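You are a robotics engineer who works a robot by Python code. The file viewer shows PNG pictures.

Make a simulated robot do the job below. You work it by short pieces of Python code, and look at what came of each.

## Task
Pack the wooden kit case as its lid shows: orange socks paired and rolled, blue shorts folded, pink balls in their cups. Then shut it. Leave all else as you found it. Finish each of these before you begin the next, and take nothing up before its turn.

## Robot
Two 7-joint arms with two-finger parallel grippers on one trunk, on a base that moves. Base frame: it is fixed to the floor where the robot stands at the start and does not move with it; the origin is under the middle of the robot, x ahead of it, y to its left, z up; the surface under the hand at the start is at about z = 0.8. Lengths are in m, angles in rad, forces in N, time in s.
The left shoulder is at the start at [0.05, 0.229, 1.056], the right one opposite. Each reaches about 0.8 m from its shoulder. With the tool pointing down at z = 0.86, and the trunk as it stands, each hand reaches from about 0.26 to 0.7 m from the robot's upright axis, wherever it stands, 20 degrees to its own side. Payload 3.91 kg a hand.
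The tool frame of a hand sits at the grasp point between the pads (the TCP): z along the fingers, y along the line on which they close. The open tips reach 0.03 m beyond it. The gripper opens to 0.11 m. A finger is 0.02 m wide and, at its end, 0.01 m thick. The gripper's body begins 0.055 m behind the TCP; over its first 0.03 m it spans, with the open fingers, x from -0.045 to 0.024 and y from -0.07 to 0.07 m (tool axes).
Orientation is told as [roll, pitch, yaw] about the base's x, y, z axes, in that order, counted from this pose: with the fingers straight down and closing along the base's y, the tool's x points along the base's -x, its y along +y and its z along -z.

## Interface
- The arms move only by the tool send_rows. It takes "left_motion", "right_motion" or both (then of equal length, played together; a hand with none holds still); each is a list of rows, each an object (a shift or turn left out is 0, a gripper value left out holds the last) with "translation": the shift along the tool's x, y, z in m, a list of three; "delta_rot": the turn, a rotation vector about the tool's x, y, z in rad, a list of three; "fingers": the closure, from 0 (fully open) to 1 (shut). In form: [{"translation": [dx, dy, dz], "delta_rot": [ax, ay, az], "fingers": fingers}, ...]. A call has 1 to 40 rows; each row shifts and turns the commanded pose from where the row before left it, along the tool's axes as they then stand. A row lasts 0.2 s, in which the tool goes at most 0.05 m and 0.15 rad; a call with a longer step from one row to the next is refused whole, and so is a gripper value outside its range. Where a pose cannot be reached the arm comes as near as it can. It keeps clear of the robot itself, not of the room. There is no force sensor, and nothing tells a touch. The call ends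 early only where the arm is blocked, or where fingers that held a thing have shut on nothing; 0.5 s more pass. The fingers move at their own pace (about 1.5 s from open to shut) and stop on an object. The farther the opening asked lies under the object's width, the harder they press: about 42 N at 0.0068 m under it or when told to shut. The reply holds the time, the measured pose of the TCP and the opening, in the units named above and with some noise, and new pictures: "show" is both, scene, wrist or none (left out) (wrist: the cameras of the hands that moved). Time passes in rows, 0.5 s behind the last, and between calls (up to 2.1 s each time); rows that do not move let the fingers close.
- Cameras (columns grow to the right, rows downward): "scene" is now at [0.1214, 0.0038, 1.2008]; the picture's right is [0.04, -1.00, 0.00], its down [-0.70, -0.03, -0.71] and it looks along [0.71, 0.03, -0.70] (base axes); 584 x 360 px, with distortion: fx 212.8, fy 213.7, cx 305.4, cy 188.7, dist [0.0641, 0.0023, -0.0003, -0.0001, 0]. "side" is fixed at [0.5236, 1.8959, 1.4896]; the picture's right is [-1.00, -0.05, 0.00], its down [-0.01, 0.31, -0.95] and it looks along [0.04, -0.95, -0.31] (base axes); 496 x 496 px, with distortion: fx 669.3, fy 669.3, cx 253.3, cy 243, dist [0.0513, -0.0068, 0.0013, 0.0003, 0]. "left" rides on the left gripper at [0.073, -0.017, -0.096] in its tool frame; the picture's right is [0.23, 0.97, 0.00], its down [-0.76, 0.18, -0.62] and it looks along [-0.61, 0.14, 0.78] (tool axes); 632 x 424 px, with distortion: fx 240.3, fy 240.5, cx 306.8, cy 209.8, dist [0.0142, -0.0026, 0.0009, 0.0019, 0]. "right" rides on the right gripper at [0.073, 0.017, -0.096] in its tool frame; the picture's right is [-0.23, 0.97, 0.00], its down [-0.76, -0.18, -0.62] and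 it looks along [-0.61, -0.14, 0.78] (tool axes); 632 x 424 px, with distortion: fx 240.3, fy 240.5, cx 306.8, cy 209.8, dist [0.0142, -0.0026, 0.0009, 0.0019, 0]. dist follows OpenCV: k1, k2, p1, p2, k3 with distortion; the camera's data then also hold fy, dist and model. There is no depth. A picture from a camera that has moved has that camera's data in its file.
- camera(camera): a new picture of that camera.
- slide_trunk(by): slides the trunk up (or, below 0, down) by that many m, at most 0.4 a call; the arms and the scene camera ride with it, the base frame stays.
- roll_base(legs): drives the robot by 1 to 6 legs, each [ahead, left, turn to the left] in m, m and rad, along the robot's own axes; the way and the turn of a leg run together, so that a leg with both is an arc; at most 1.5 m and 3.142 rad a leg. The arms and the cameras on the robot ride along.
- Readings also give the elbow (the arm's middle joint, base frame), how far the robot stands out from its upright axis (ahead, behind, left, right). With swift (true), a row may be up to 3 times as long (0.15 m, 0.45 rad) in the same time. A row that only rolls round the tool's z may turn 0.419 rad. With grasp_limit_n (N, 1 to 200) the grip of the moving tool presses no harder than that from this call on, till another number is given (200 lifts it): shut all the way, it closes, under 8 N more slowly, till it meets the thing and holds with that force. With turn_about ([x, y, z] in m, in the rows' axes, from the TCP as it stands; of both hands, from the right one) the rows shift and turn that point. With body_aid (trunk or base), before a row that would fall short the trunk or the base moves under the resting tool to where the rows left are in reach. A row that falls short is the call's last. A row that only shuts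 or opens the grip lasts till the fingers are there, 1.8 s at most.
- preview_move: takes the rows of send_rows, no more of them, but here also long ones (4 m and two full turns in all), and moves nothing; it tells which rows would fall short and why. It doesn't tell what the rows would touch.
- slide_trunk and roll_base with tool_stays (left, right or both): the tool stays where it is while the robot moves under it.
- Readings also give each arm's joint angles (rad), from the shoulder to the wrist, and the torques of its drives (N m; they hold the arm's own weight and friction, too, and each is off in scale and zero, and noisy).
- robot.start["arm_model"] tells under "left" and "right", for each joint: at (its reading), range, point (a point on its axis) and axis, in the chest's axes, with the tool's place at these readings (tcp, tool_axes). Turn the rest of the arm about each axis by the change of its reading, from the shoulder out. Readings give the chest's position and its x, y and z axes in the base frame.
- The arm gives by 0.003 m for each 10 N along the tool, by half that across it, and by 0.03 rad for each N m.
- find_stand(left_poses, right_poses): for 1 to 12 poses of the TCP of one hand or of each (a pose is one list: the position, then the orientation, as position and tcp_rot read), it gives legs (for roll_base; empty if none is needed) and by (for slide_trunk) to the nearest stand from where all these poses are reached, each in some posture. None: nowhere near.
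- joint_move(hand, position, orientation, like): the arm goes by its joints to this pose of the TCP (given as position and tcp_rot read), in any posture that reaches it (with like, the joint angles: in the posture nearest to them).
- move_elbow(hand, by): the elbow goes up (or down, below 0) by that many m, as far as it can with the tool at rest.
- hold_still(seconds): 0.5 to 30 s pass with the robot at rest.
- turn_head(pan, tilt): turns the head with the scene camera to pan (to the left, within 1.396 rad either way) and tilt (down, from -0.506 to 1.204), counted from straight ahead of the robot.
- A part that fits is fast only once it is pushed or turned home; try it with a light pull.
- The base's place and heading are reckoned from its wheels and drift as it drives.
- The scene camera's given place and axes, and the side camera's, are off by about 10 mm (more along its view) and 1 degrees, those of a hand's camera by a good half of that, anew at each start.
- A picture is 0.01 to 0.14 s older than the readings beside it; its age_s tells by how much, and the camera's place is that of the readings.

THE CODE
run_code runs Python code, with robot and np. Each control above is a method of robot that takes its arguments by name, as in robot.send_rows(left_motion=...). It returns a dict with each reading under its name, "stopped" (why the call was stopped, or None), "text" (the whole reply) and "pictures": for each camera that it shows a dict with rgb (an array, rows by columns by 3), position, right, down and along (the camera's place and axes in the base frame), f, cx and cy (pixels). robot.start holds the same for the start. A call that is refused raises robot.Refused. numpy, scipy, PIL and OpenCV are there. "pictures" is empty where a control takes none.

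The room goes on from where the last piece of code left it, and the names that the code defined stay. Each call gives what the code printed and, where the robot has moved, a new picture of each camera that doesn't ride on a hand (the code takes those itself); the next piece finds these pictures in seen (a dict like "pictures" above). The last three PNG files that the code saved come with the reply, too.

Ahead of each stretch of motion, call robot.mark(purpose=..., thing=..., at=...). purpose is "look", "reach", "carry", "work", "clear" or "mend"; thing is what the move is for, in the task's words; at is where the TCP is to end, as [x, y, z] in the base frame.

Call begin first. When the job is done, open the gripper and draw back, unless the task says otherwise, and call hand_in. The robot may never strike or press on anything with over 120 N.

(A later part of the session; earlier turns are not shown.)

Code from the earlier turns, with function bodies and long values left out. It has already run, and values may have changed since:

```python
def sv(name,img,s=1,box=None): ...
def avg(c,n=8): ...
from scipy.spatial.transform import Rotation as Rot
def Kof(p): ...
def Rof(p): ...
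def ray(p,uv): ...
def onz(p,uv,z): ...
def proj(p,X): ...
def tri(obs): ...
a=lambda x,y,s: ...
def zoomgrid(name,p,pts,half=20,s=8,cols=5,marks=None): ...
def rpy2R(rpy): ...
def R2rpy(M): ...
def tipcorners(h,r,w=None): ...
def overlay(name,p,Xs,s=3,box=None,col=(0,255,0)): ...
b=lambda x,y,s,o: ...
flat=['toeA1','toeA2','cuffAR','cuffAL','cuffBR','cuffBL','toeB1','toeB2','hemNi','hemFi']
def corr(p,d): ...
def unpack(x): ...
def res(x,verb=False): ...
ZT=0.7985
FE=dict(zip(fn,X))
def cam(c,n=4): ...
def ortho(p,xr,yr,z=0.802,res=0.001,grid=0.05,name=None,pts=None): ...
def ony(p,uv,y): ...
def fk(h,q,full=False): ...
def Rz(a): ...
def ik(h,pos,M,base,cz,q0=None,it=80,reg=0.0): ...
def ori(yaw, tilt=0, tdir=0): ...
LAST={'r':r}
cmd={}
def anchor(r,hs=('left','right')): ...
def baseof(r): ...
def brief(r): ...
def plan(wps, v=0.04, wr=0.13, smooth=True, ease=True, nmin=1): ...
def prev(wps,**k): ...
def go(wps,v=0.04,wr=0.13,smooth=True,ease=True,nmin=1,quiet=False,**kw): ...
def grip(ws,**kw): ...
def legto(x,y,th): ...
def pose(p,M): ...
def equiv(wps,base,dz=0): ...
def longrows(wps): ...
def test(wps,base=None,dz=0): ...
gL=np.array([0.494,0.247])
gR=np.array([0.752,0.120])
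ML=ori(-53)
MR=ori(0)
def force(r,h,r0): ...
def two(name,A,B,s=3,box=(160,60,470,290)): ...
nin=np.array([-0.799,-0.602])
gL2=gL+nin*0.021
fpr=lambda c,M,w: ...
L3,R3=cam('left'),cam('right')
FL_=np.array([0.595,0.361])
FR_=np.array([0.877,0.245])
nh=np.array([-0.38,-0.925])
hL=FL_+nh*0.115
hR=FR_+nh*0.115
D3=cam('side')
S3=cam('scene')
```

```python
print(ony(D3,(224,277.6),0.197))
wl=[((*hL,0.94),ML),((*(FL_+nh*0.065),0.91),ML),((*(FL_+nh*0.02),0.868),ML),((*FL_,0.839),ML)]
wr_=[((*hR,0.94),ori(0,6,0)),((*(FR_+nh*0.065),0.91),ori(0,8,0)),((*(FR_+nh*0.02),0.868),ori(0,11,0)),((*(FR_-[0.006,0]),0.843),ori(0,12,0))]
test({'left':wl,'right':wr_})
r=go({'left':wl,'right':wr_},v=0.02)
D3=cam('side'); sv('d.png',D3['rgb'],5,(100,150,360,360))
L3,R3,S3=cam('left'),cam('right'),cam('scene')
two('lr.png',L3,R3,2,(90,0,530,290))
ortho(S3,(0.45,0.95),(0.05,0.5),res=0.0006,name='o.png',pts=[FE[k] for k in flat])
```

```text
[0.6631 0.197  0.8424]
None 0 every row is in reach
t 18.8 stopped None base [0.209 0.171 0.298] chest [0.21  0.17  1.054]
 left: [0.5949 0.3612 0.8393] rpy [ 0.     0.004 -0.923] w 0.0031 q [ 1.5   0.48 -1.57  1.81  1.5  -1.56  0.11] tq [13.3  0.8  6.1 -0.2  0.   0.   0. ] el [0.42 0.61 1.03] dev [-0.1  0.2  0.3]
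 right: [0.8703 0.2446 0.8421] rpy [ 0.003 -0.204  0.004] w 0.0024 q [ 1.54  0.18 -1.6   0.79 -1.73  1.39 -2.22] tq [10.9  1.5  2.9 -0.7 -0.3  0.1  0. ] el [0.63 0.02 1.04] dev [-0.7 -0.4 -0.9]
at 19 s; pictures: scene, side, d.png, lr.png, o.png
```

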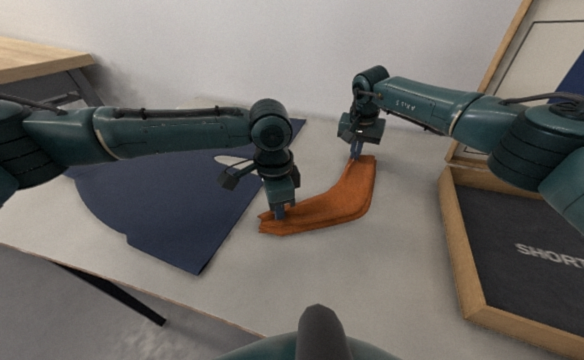

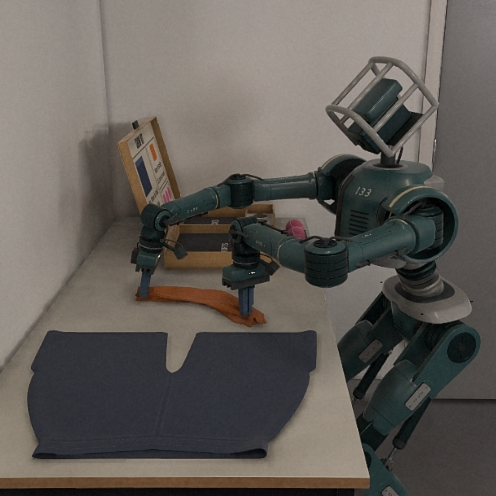

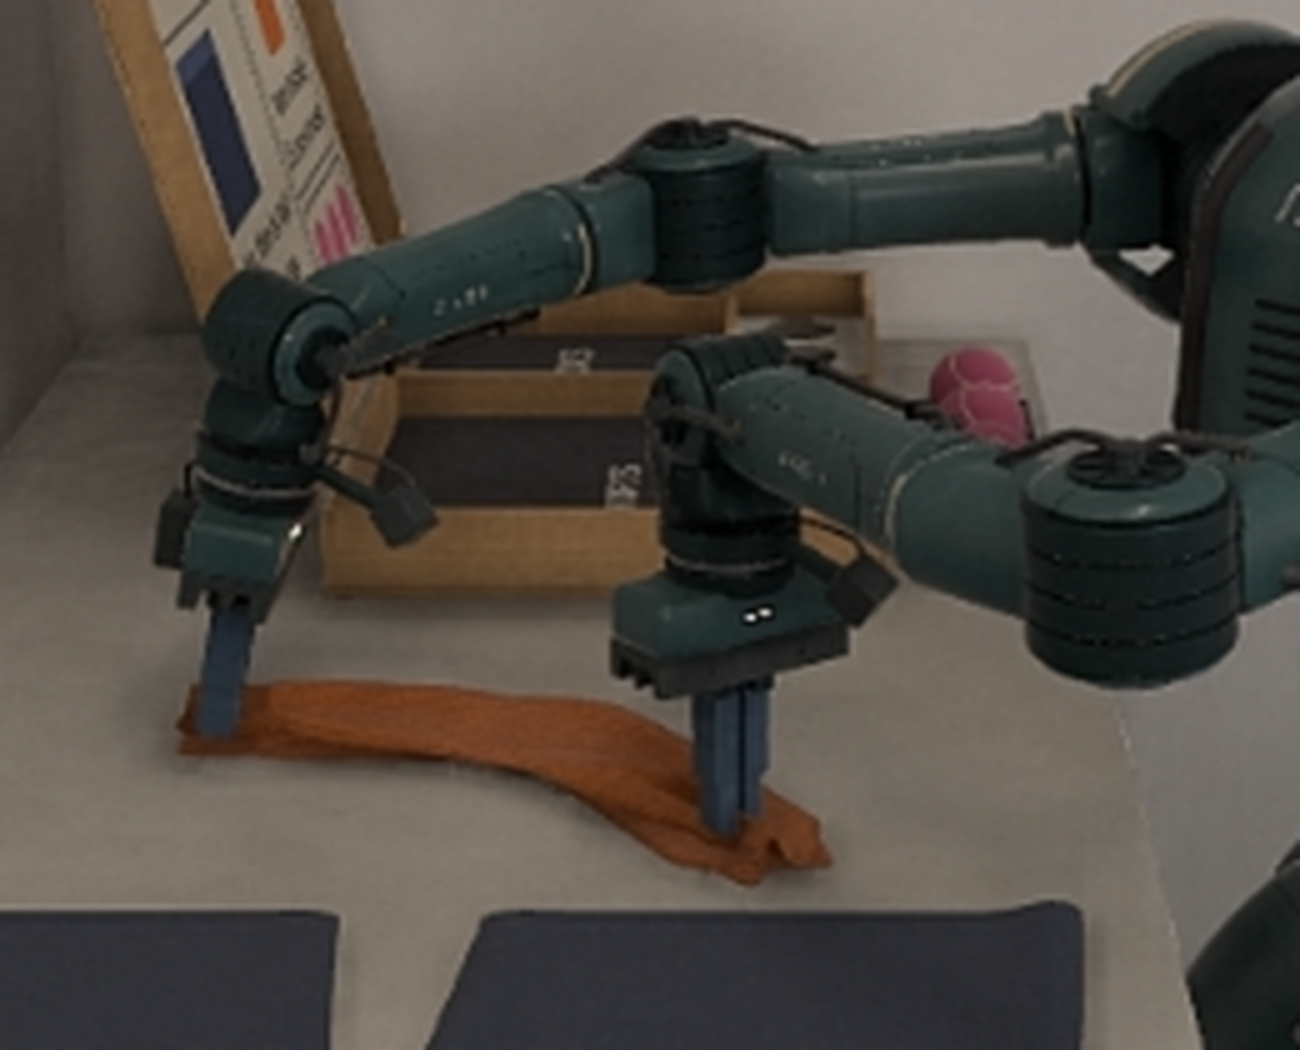

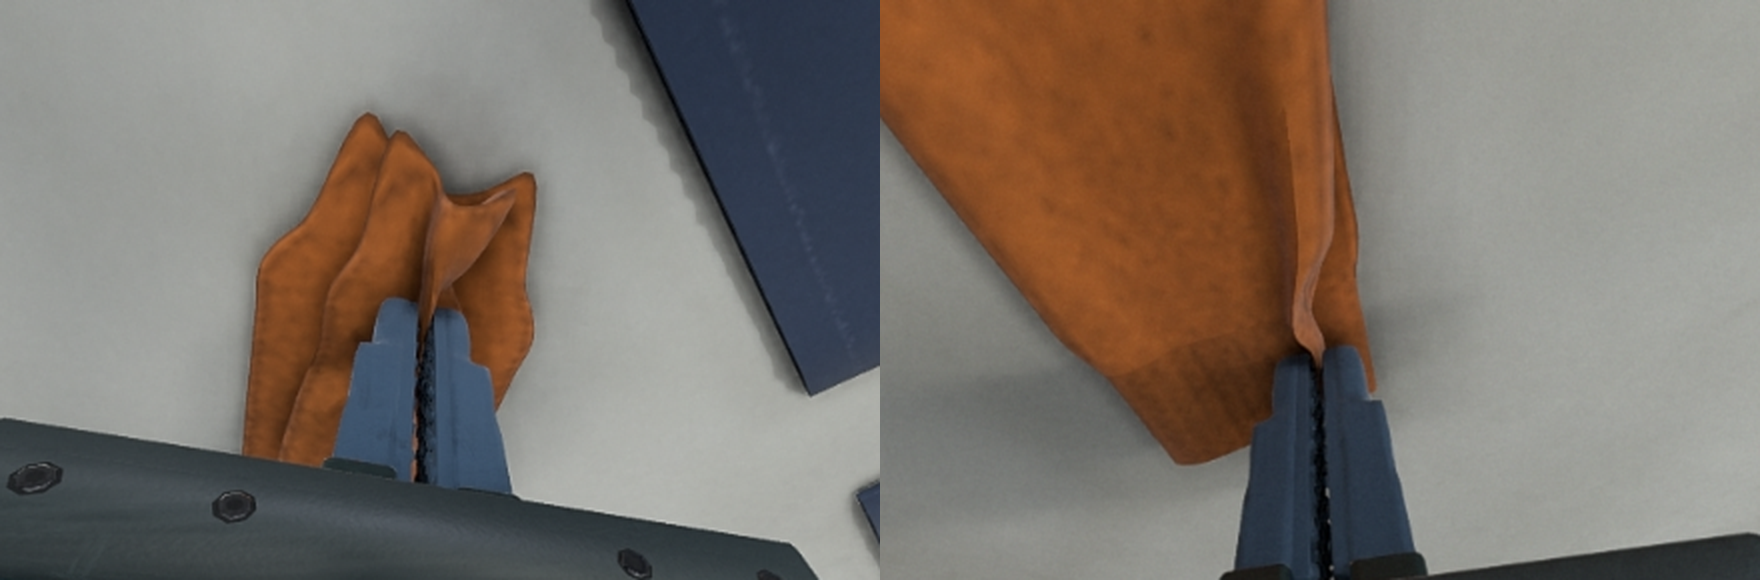

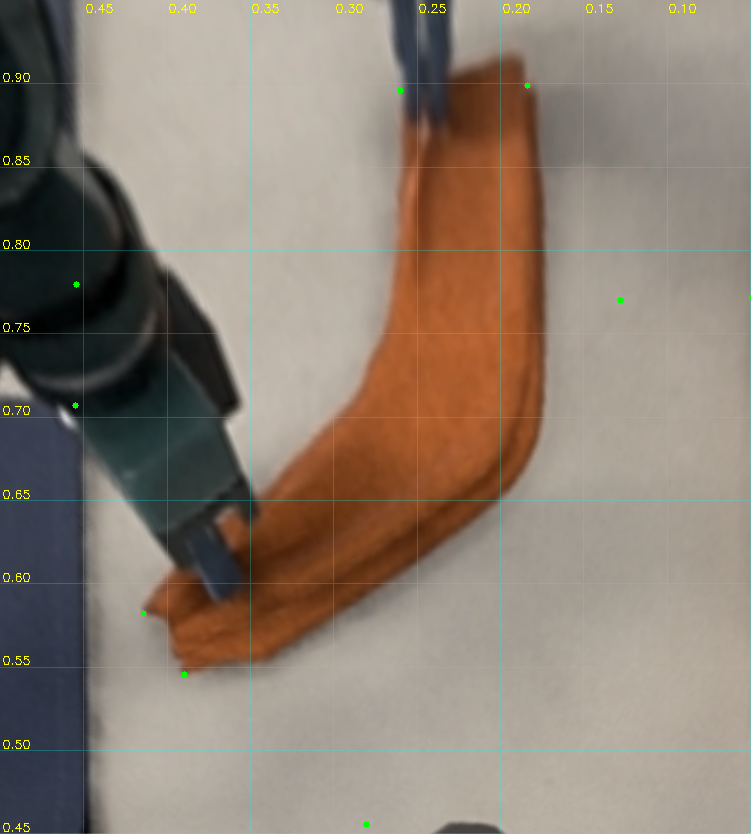

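```python
robot.mark(purpose="clear",thing="orange socks, paired",at=[0.585,0.37,0.89])
r=grip({'left':0.048,'right':0.034})
r=go({'left':[((*FL_,0.86),ML),((0.59,0.368,0.895),ML)],'right':[((0.868,0.245,0.87),ori(0,12,0)),((0.82,0.19,0.94),ori(0,6,0))]},v=0.03)
D3=cam('side'); sv('d.png',D3['rgb'],6,(110,240,310,350))
L3,R3,S3=cam('left'),cam('right'),cam('scene')
two('lr.png',L3,R3,2,(90,0,530,290))
ortho(S3,(0.45,0.95),(0.05,0.5),res=0.0006,name='o.png',pts=[FE[k] for k in flat])
```

```text
t 19.8 stopped None base [0.209 0.171 0.298] chest [0.21  0.17  1.054]
 left: [0.5949 0.3612 0.8394] rpy [ 0.     0.004 -0.923] w 0.0478 q [ 1.5   0.48 -1.57  1.81  1.5  -1.56  0.11] tq [13.4 -0.   6.2 -0.1  0.1  0.   0.1] el [0.42 0.61 1.03] dev [-0.1  0.2  0.4]
 right: [0.8703 0.2446 0.8421] rpy [ 0.003 -0.204  0.004] w 0.0343 q [ 1.54  0.18 -1.6   0.79 -1.73  1.39 -2.22] tq [10.4  0.3  3.  -0.2 -0.2  0.1  0. ] el [0.63 0.02 1.04] dev [-0.7 -0.4 -0.9]
t 21.9 stopped None base [0.209 0.171 0.298] chest [0.21  0.17  1.054]
 left: [0.5903 0.3679 0.8954] rpy [ 0.     0.004 -0.923] w 0.0478 q [ 1.58  0.51 -1.49  1.83  1.61 -1.66  0.11] tq [13.8  0.4  6.4 -0.8  0.1  0.   0. ] el [0.42 0.61 1.06] dev [ 0.3 -0.1  0.4]
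 right: [0.819  0.1894 0.9398] rpy [-0.002 -0.107  0.003] w 0.0343 q [ 1.69  0.44 -1.53  1.18 -1.6   1.64 -2.11] tq [10.1  0.2  4.1 -1.1 -0.1  0.2 -0. ] el [ 0.63 -0.06  1.09] dev [-1.  -0.6 -0.2]
at 22 s; pictures: scene, side, d.png, lr.png, o.png
```

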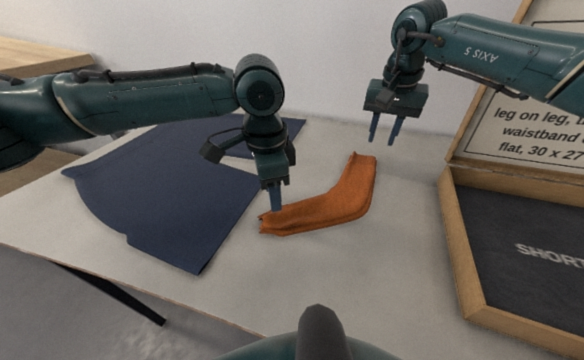

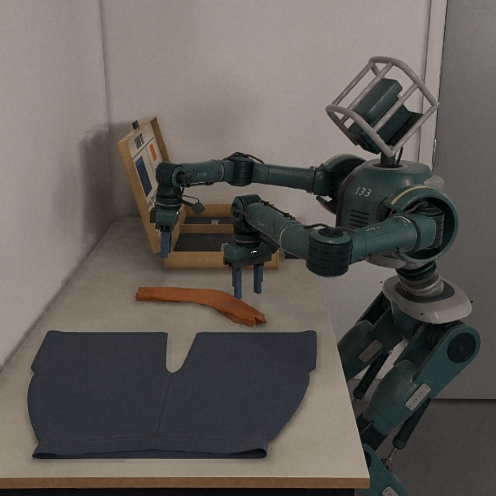

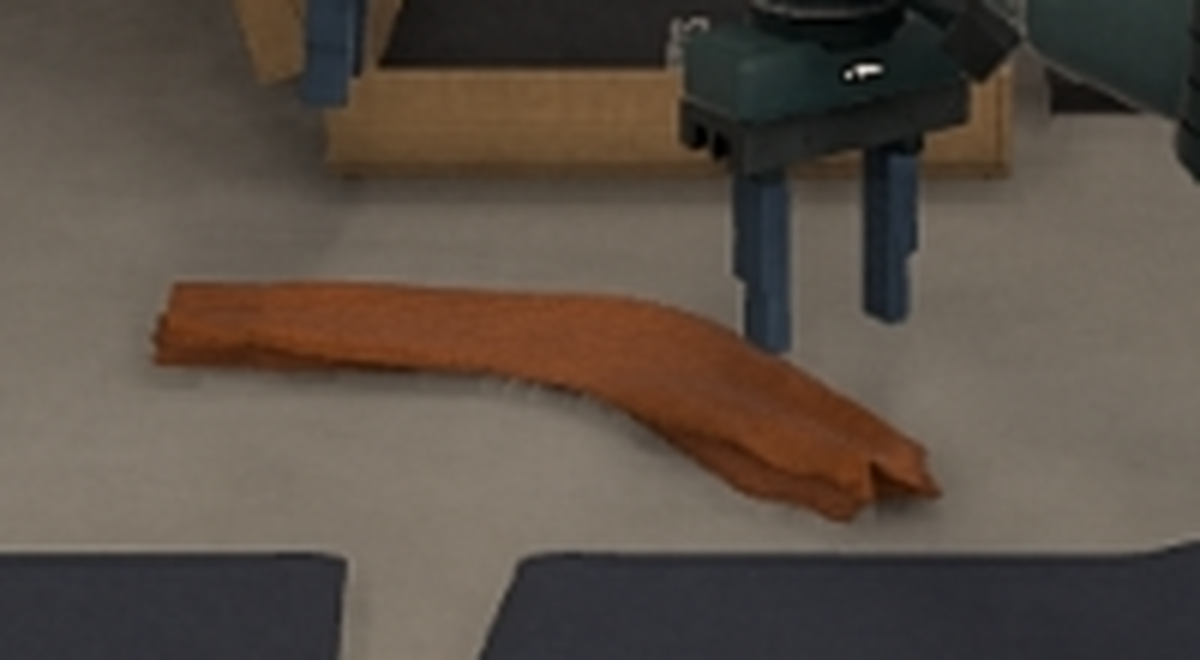

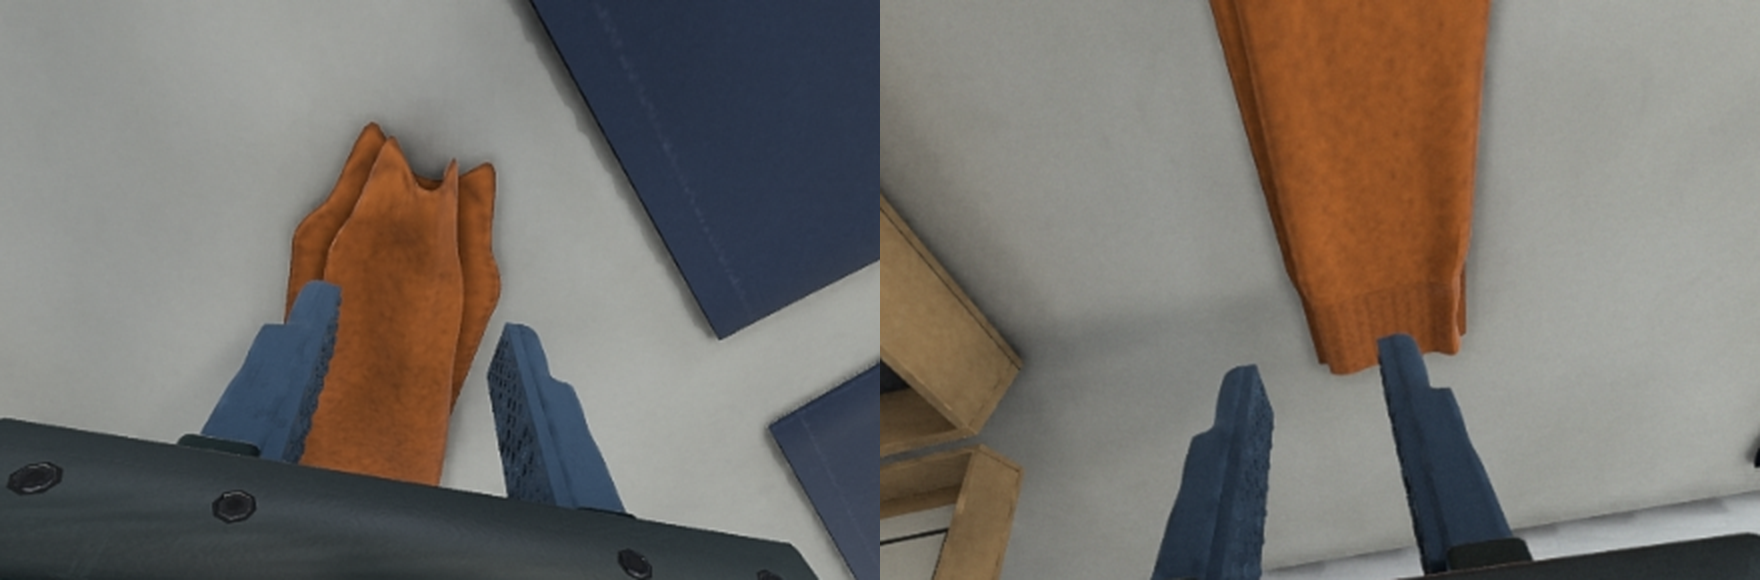

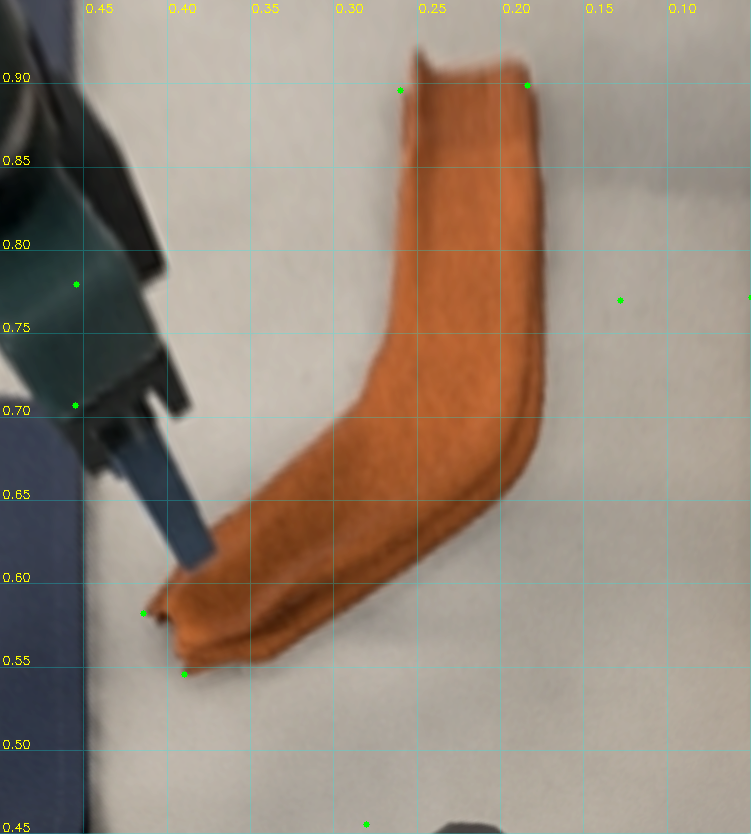

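```python
L3,R3=cam('left',8),cam('right',8)
sv('l.png',L3['rgb'],7,(210,45,370,200)); sv('r.png',R3['rgb'],8,(280,100,410,205))
ortho(L3,(0.52,0.68),(0.28,0.46),z=0.803,res=0.0002,grid=0.01,name='o.png')
```

```text
at 22 s; pictures: l.png, r.png, o.png
```

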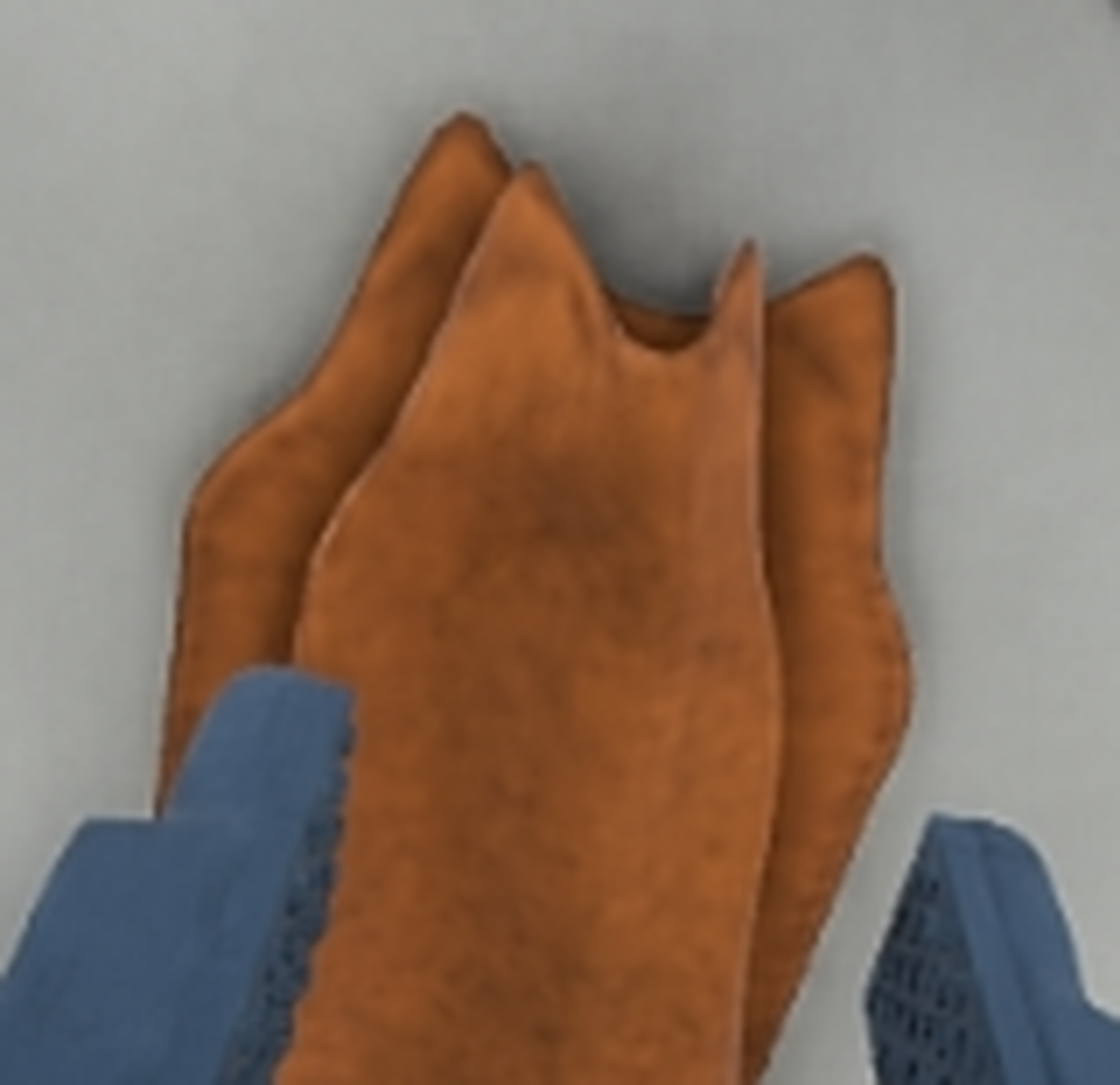

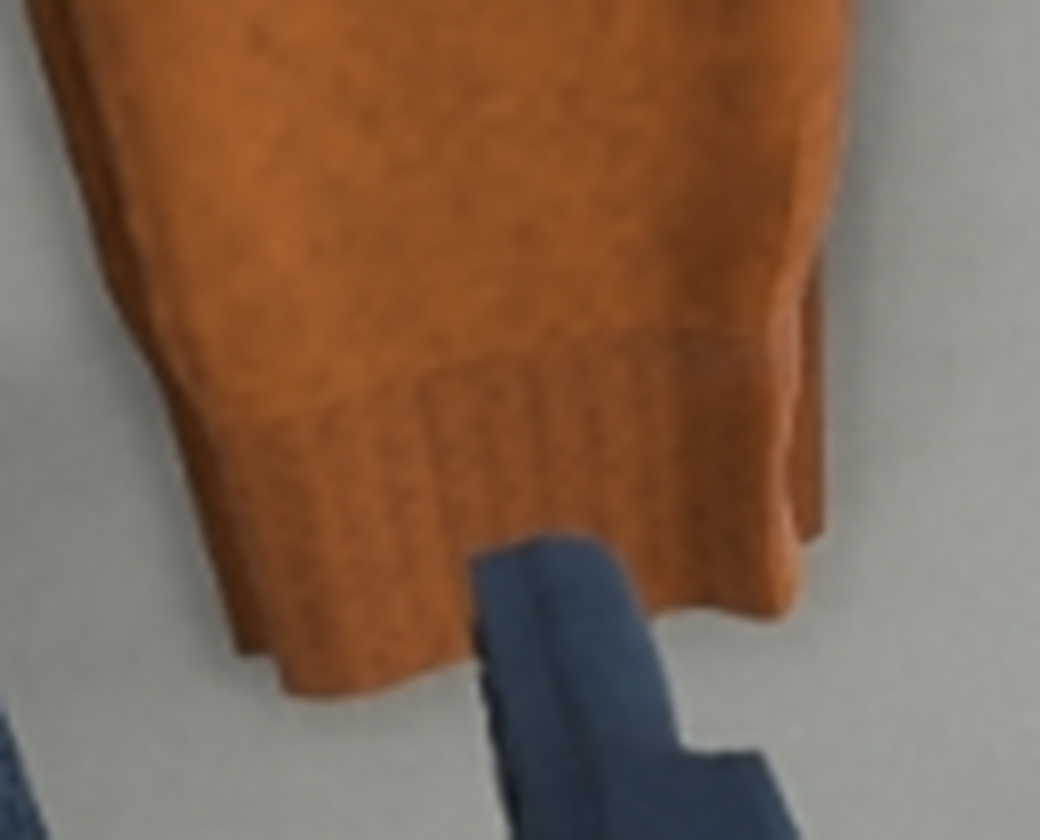

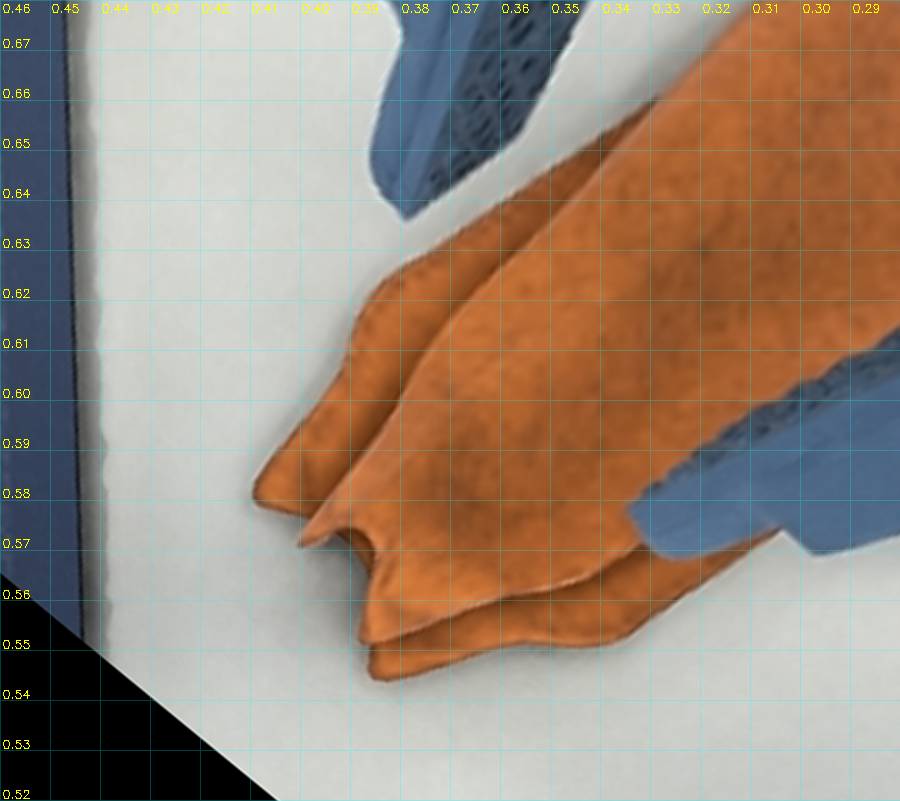

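```python
def udir(a): return np.array([np.cos(np.radians(a)),np.sin(np.radians(a)),0])
def fpose(I,ang,th,w,yaw):
    # I: 3D place of the front finger's inner tip corner; ang: rolling direction; th: tilt (tips forward); w: opening
    u=udir(ang); t=np.radians(th); ez=u*np.sin(t)+np.array([0,0,-np.cos(t)]); ey=u*np.cos(t)+np.array([0,0,np.sin(t)])
    return np.array(I)-0.03*ez-w/2*ey, ori(yaw,th,ang)
ANG=-53; YAW=-143; u=udir(ANG)
notch=np.array([0.569,0.388,0]); I0=notch+u*0.036+[0,0,ZT+0.005]
p,M=fpose(I0+[0,0,0.024],ANG,6,0.044,YAW)
robot.mark(purpose="reach",thing="orange socks: the toes",at=list(map(float,p-[0,0,0.024])))
W={'left':[(p+[0,0,0.025],ori(-120,4,ANG),0.044),(p,M,0.044)],'right':[((0.72,0.06,0.98),ori(20),0.034),((0.67,0.0,0.98),ori(30),0.034)]}
test(W); r=go(W)
L3=cam('left'); sv('l.png',L3['rgb'],3,(130,0,490,280))
```

```text
None 0 every row is in reach
t 25.3 stopped None base [0.209 0.171 0.298] chest [0.21  0.17  1.056]
 left: [0.575  0.3798 0.8554] rpy [ 0.101  0.004 -2.497] w 0.0437 q [ 1.48  0.63 -1.51  1.96  1.5  -1.51 -1.47] tq [12.9  0.3  6.4  0.1 -0.   0.2  0.1] el [0.39 0.64 1.03] dev [-0.6  0.6  0.4]
 right: [ 0.67   -0.0005  0.9798] rpy [ 0.    -0.004  0.522] w 0.0343 q [ 1.76  1.16 -1.41  2.   -1.36  1.84 -2.5 ] tq [ 4.4 -1.8  3.8 -1.9 -0.1  0.3  0. ] el [ 0.54 -0.26  1.09] dev [ 0.  -0.5 -0.2]
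at 25 s; pictures: scene, side, l.png
```

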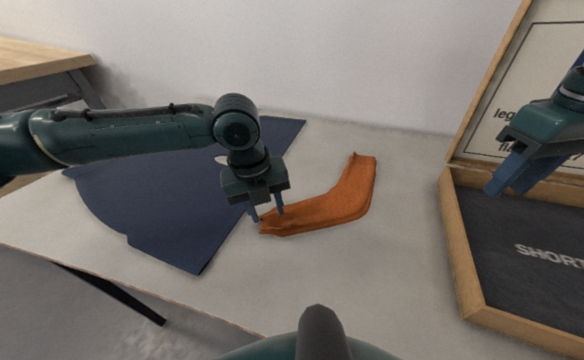

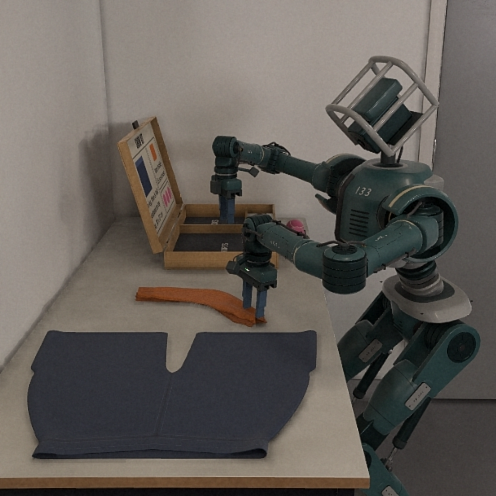

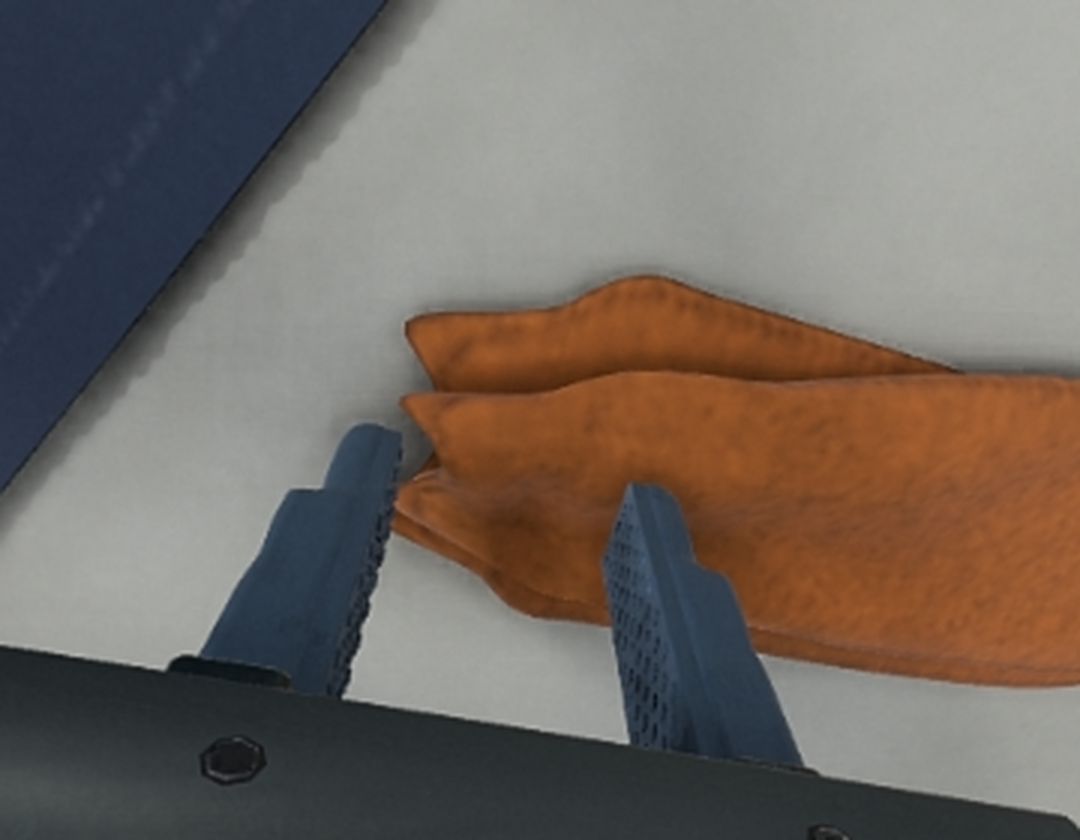

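```python
r0=LAST['r']
I0=notch+u*0.034+[0,0,ZT+0.005]
p,M=fpose(I0-[0,0,0.003],ANG,6,0.044,YAW)
r=go({'left':[(p,M,0.044)]},v=0.008); print(force(r,'left',r0))
L3=cam('left'); sv('l.png',L3['rgb'],3,(130,0,490,280))
```

```text
t 26.8 stopped None base [0.209 0.171 0.298] chest [0.21  0.17  1.056]
 left: [0.5746 0.3809 0.8328] rpy [ 0.103  0.006 -2.496] w 0.0437 q [ 1.44  0.64 -1.53  1.96  1.44 -1.47 -1.48] tq [ 8.8  1.   3.8  0.5  0.2 -0.1  0.1] el [0.39 0.64 1.02] dev [0.2 0.1 4.8]
 right: [ 0.6697 -0.0008  0.9799] rpy [ 0.    -0.004  0.522] w 0.0343 q [ 1.76  1.16 -1.41  2.   -1.36  1.84 -2.5 ] tq [ 4.4 -0.6  4.1 -1.5 -0.1  0.2  0. ] el [ 0.54 -0.26  1.09] dev [-0.3 -0.8 -0.1]
[ 2.5469 -0.5901  8.3641]
at 27 s; pictures: scene, side, l.png
```

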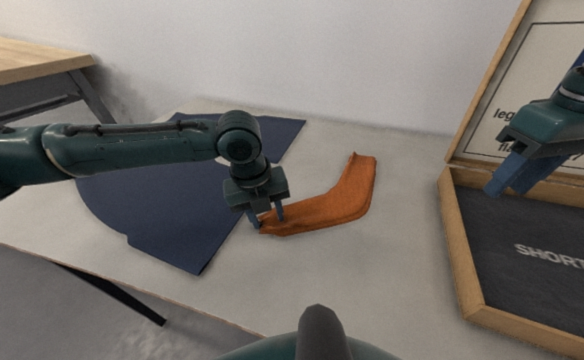

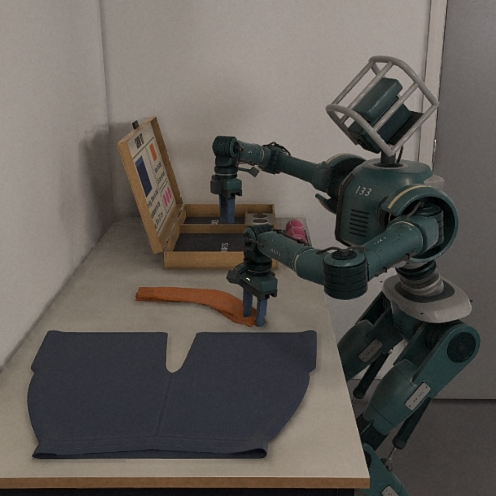

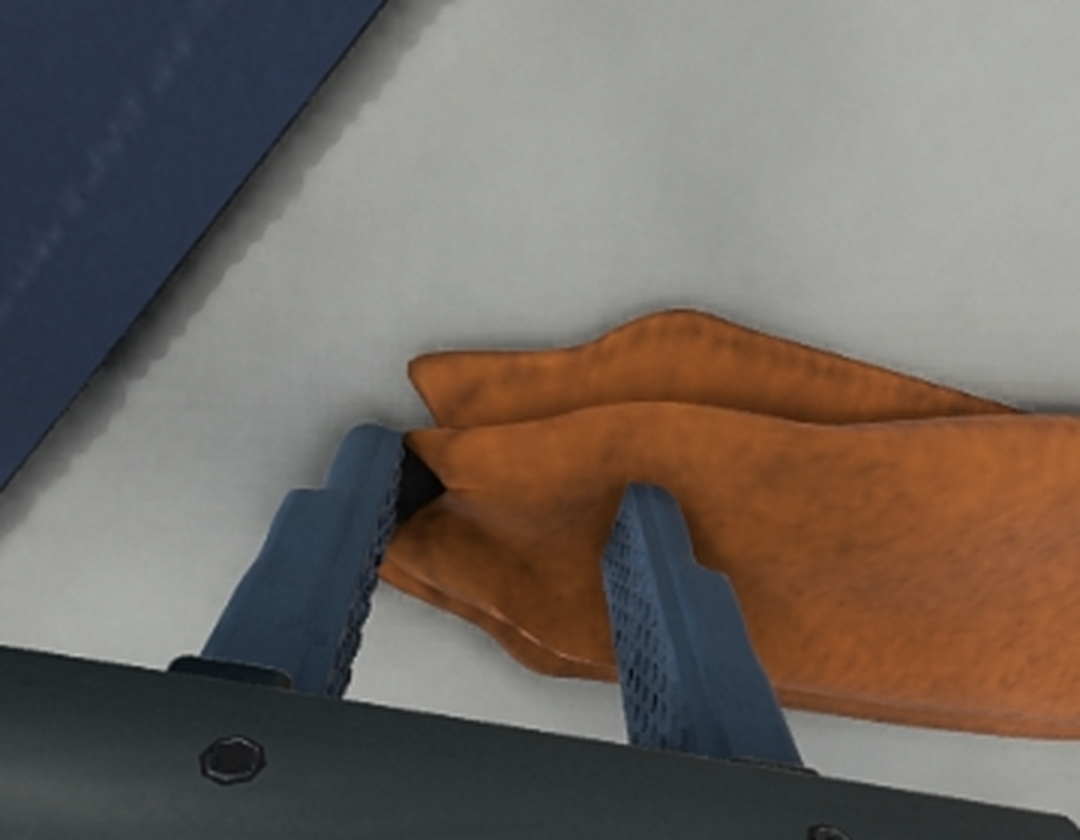

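```python
def rowsfor(h,seq):
    p0,M0=cmd[h]; rows=[]
    for p,M,w in seq:
        row={'translation':(M0.T@(np.array(p)-p0)).tolist(),'delta_rot':Rot.from_matrix(M0.T@M).as_rotvec().tolist()}
        if w is not None: row['fingers']=float(np.clip(1-w/0.11,0,1))
        rows.append(row); p0,M0=np.array(p),M
    return rows
def play(seqs,quiet=False,**kw):
    r=robot.send_rows(**{h+'_motion':rowsfor(h,s) for h,s in seqs.items()},**kw); LAST['r']=r
    if r['stopped']: print(r['text']); anchor(r,list(seqs))
    else:
        for h,s in seqs.items(): cmd[h]=(np.array(s[-1][0]),s[-1][1])
    if not quiet: brief(r)
    return r
robot.mark(purpose="work",thing="orange socks: pinch both toes and roll",at=[0.63,0.31,0.84])
Ic=I0-[0,0,0.002]
seq=[]
for w,th,wc in [(0.039,8,0.039),(0.033,9.5,0.033),(0.027,11.5,0.027),(0.021,14,0.021),(0.015,17,0.015),(0.010,20,0.0),(0.009,20,0.0),(0.009,20,0.0)]:
    p,M=fpose(Ic,ANG,th,w,YAW); seq.append((p,M,wc))
r=play({'left':seq})
L3=cam('left'); sv('l.png',L3['rgb'],3,(130,0,490,280))
S3=cam('scene'); sv('s.png',S3['rgb'],8,(230,150,390,260))
```

```text
t 28.6 stopped None base [0.209 0.171 0.298] chest [0.209 0.17  1.056]
 left: [0.5803 0.3738 0.832 ] rpy [ 0.34   0.    -2.494] w 0.0048 q [ 1.35  0.75 -1.47  2.03  1.39 -1.26 -1.52] tq [ 9.4 -0.1  5.  -0.2 -0.1  1.1  0.1] el [0.36 0.66 1.01] dev [-0.4  1.4  3.8]
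 right: [ 0.6694 -0.0005  0.9801] rpy [-0.002 -0.004  0.522] w 0.0343 q [ 1.76  1.16 -1.41  2.   -1.36  1.84 -2.5 ] tq [ 4.8 -1.1  3.8 -1.4 -0.1  0.2 -0.1] el [ 0.54 -0.26  1.08] dev [-0.6 -0.5  0.1]
at 29 s; pictures: scene, side, l.png, s.png
```

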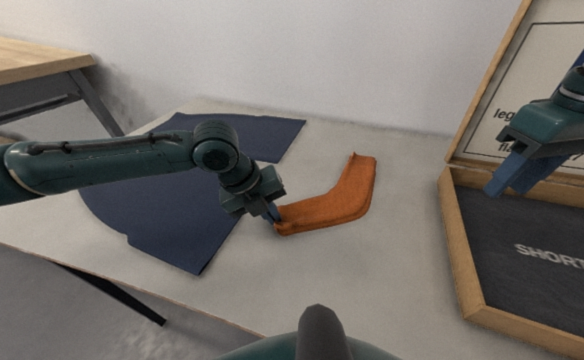

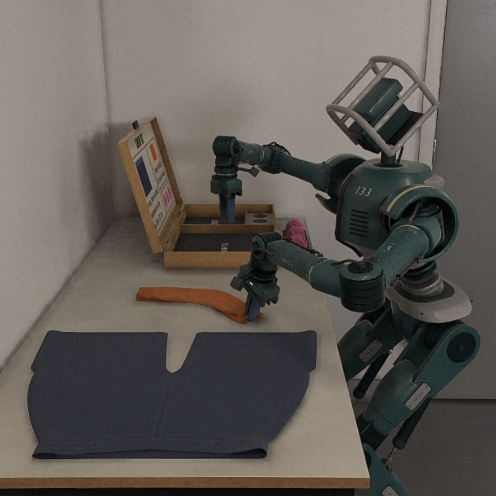

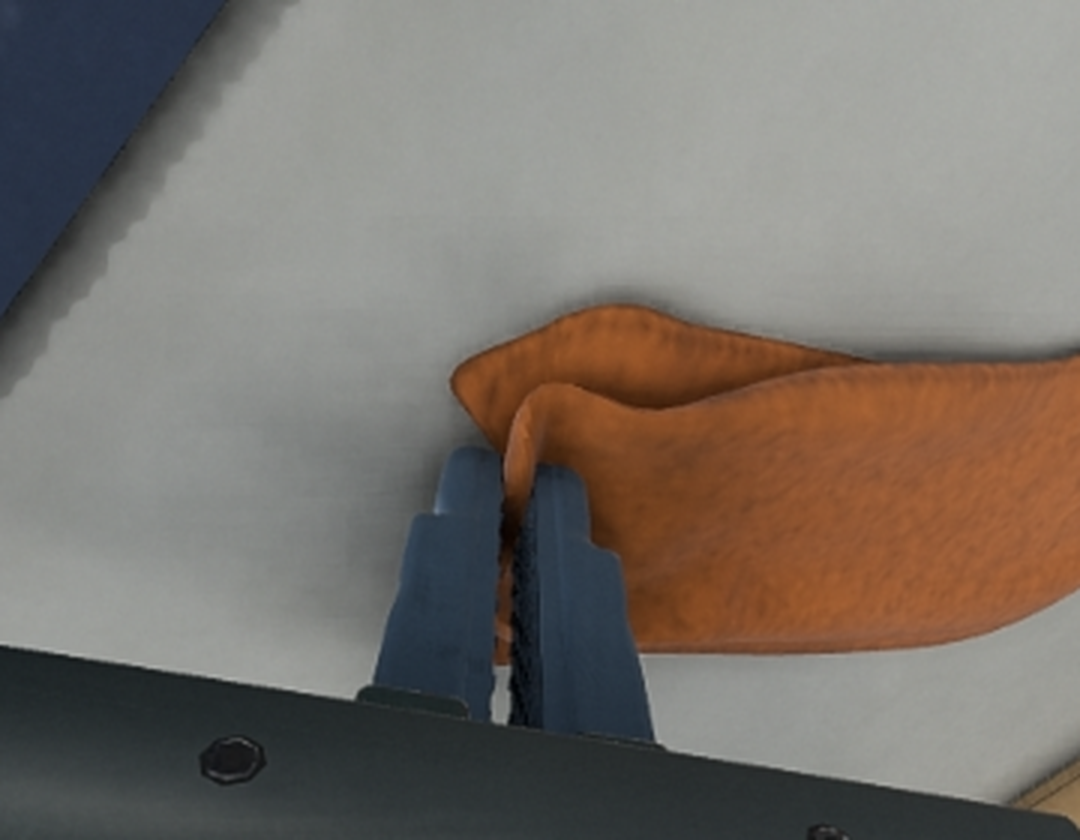

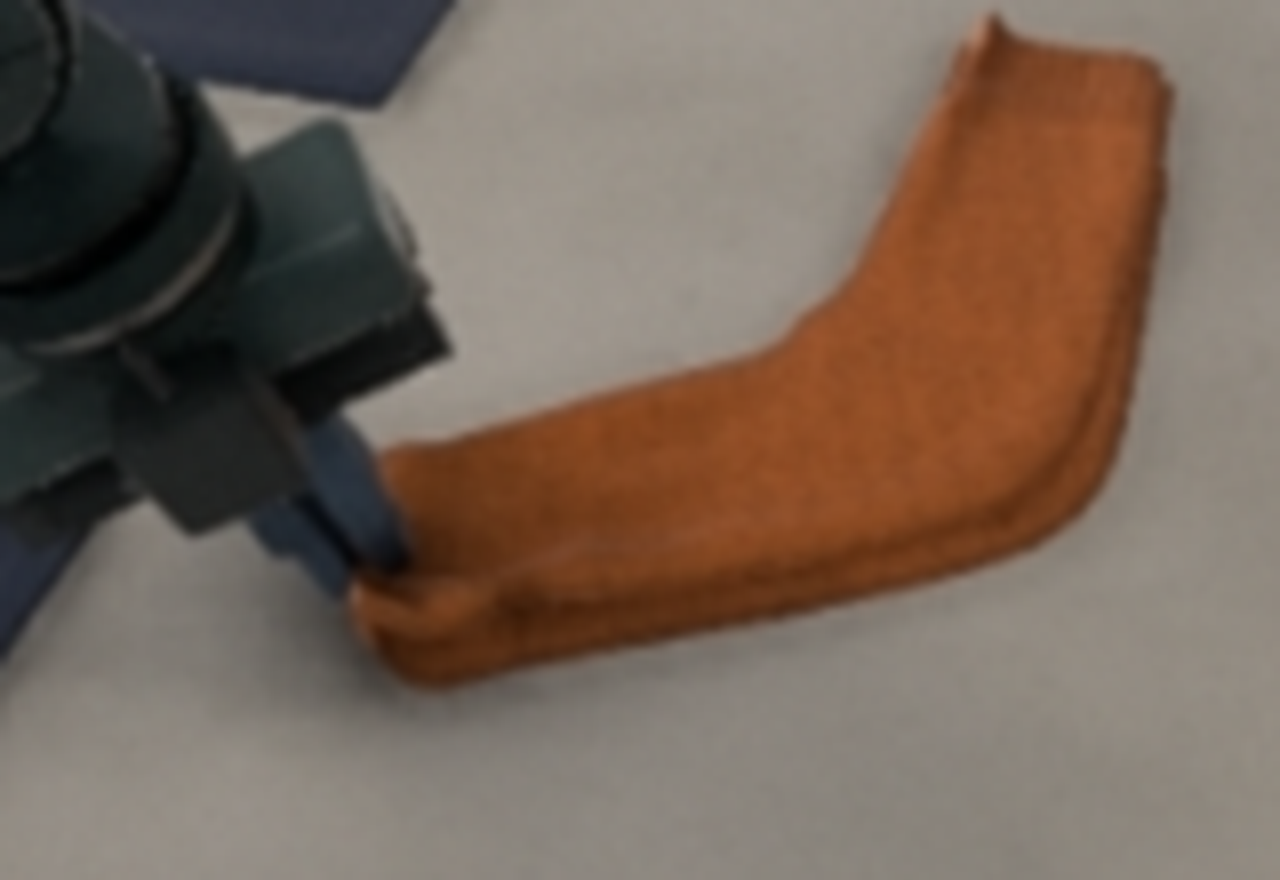

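```python
def tp(s,hh,th,w=0.006,o=None,ang=None,yaw=None):
    o=notch if o is None else o; ang=ANG if ang is None else ang; yaw=YAW if yaw is None else yaw
    p,M=fpose(np.array([o[0],o[1],ZT+hh])+udir(ang)*s,ang,th,w,yaw); return (p,M)
r=go({'left':[tp(0.036,0.016,17),tp(0.045,0.034,8)]},v=0.015,wr=0.1)
L3=cam('left'); sv('l.png',L3['rgb'],3,(130,0,490,280))
S3=cam('scene'); sv('s.png',S3['rgb'],8,(230,150,390,260))
D3=cam('side'); sv('d.png',D3['rgb'],6,(110,240,310,350))
```

```text
t 29.9 stopped None base [0.209 0.171 0.298] chest [0.21  0.17  1.056]
 left: [0.5918 0.3584 0.8622] rpy [ 0.14   0.002 -2.496] w 0.0046 q [ 1.48  0.57 -1.48  1.91  1.49 -1.5  -1.46] tq [13.2  0.4  5.8 -0.2  0.2  0.1  0. ] el [0.41 0.63 1.03] dev [0.  0.6 0.4]
 right: [ 0.67   -0.0003  0.9799] rpy [ 0.    -0.004  0.522] w 0.0343 q [ 1.76  1.16 -1.41  2.   -1.36  1.84 -2.5 ] tq [ 4.6 -0.4  4.  -1.2 -0.1  0.2  0. ] el [ 0.54 -0.26  1.08] dev [ 0.  -0.3 -0.1]
at 30 s; pictures: scene, side, l.png, s.png, d.png
```

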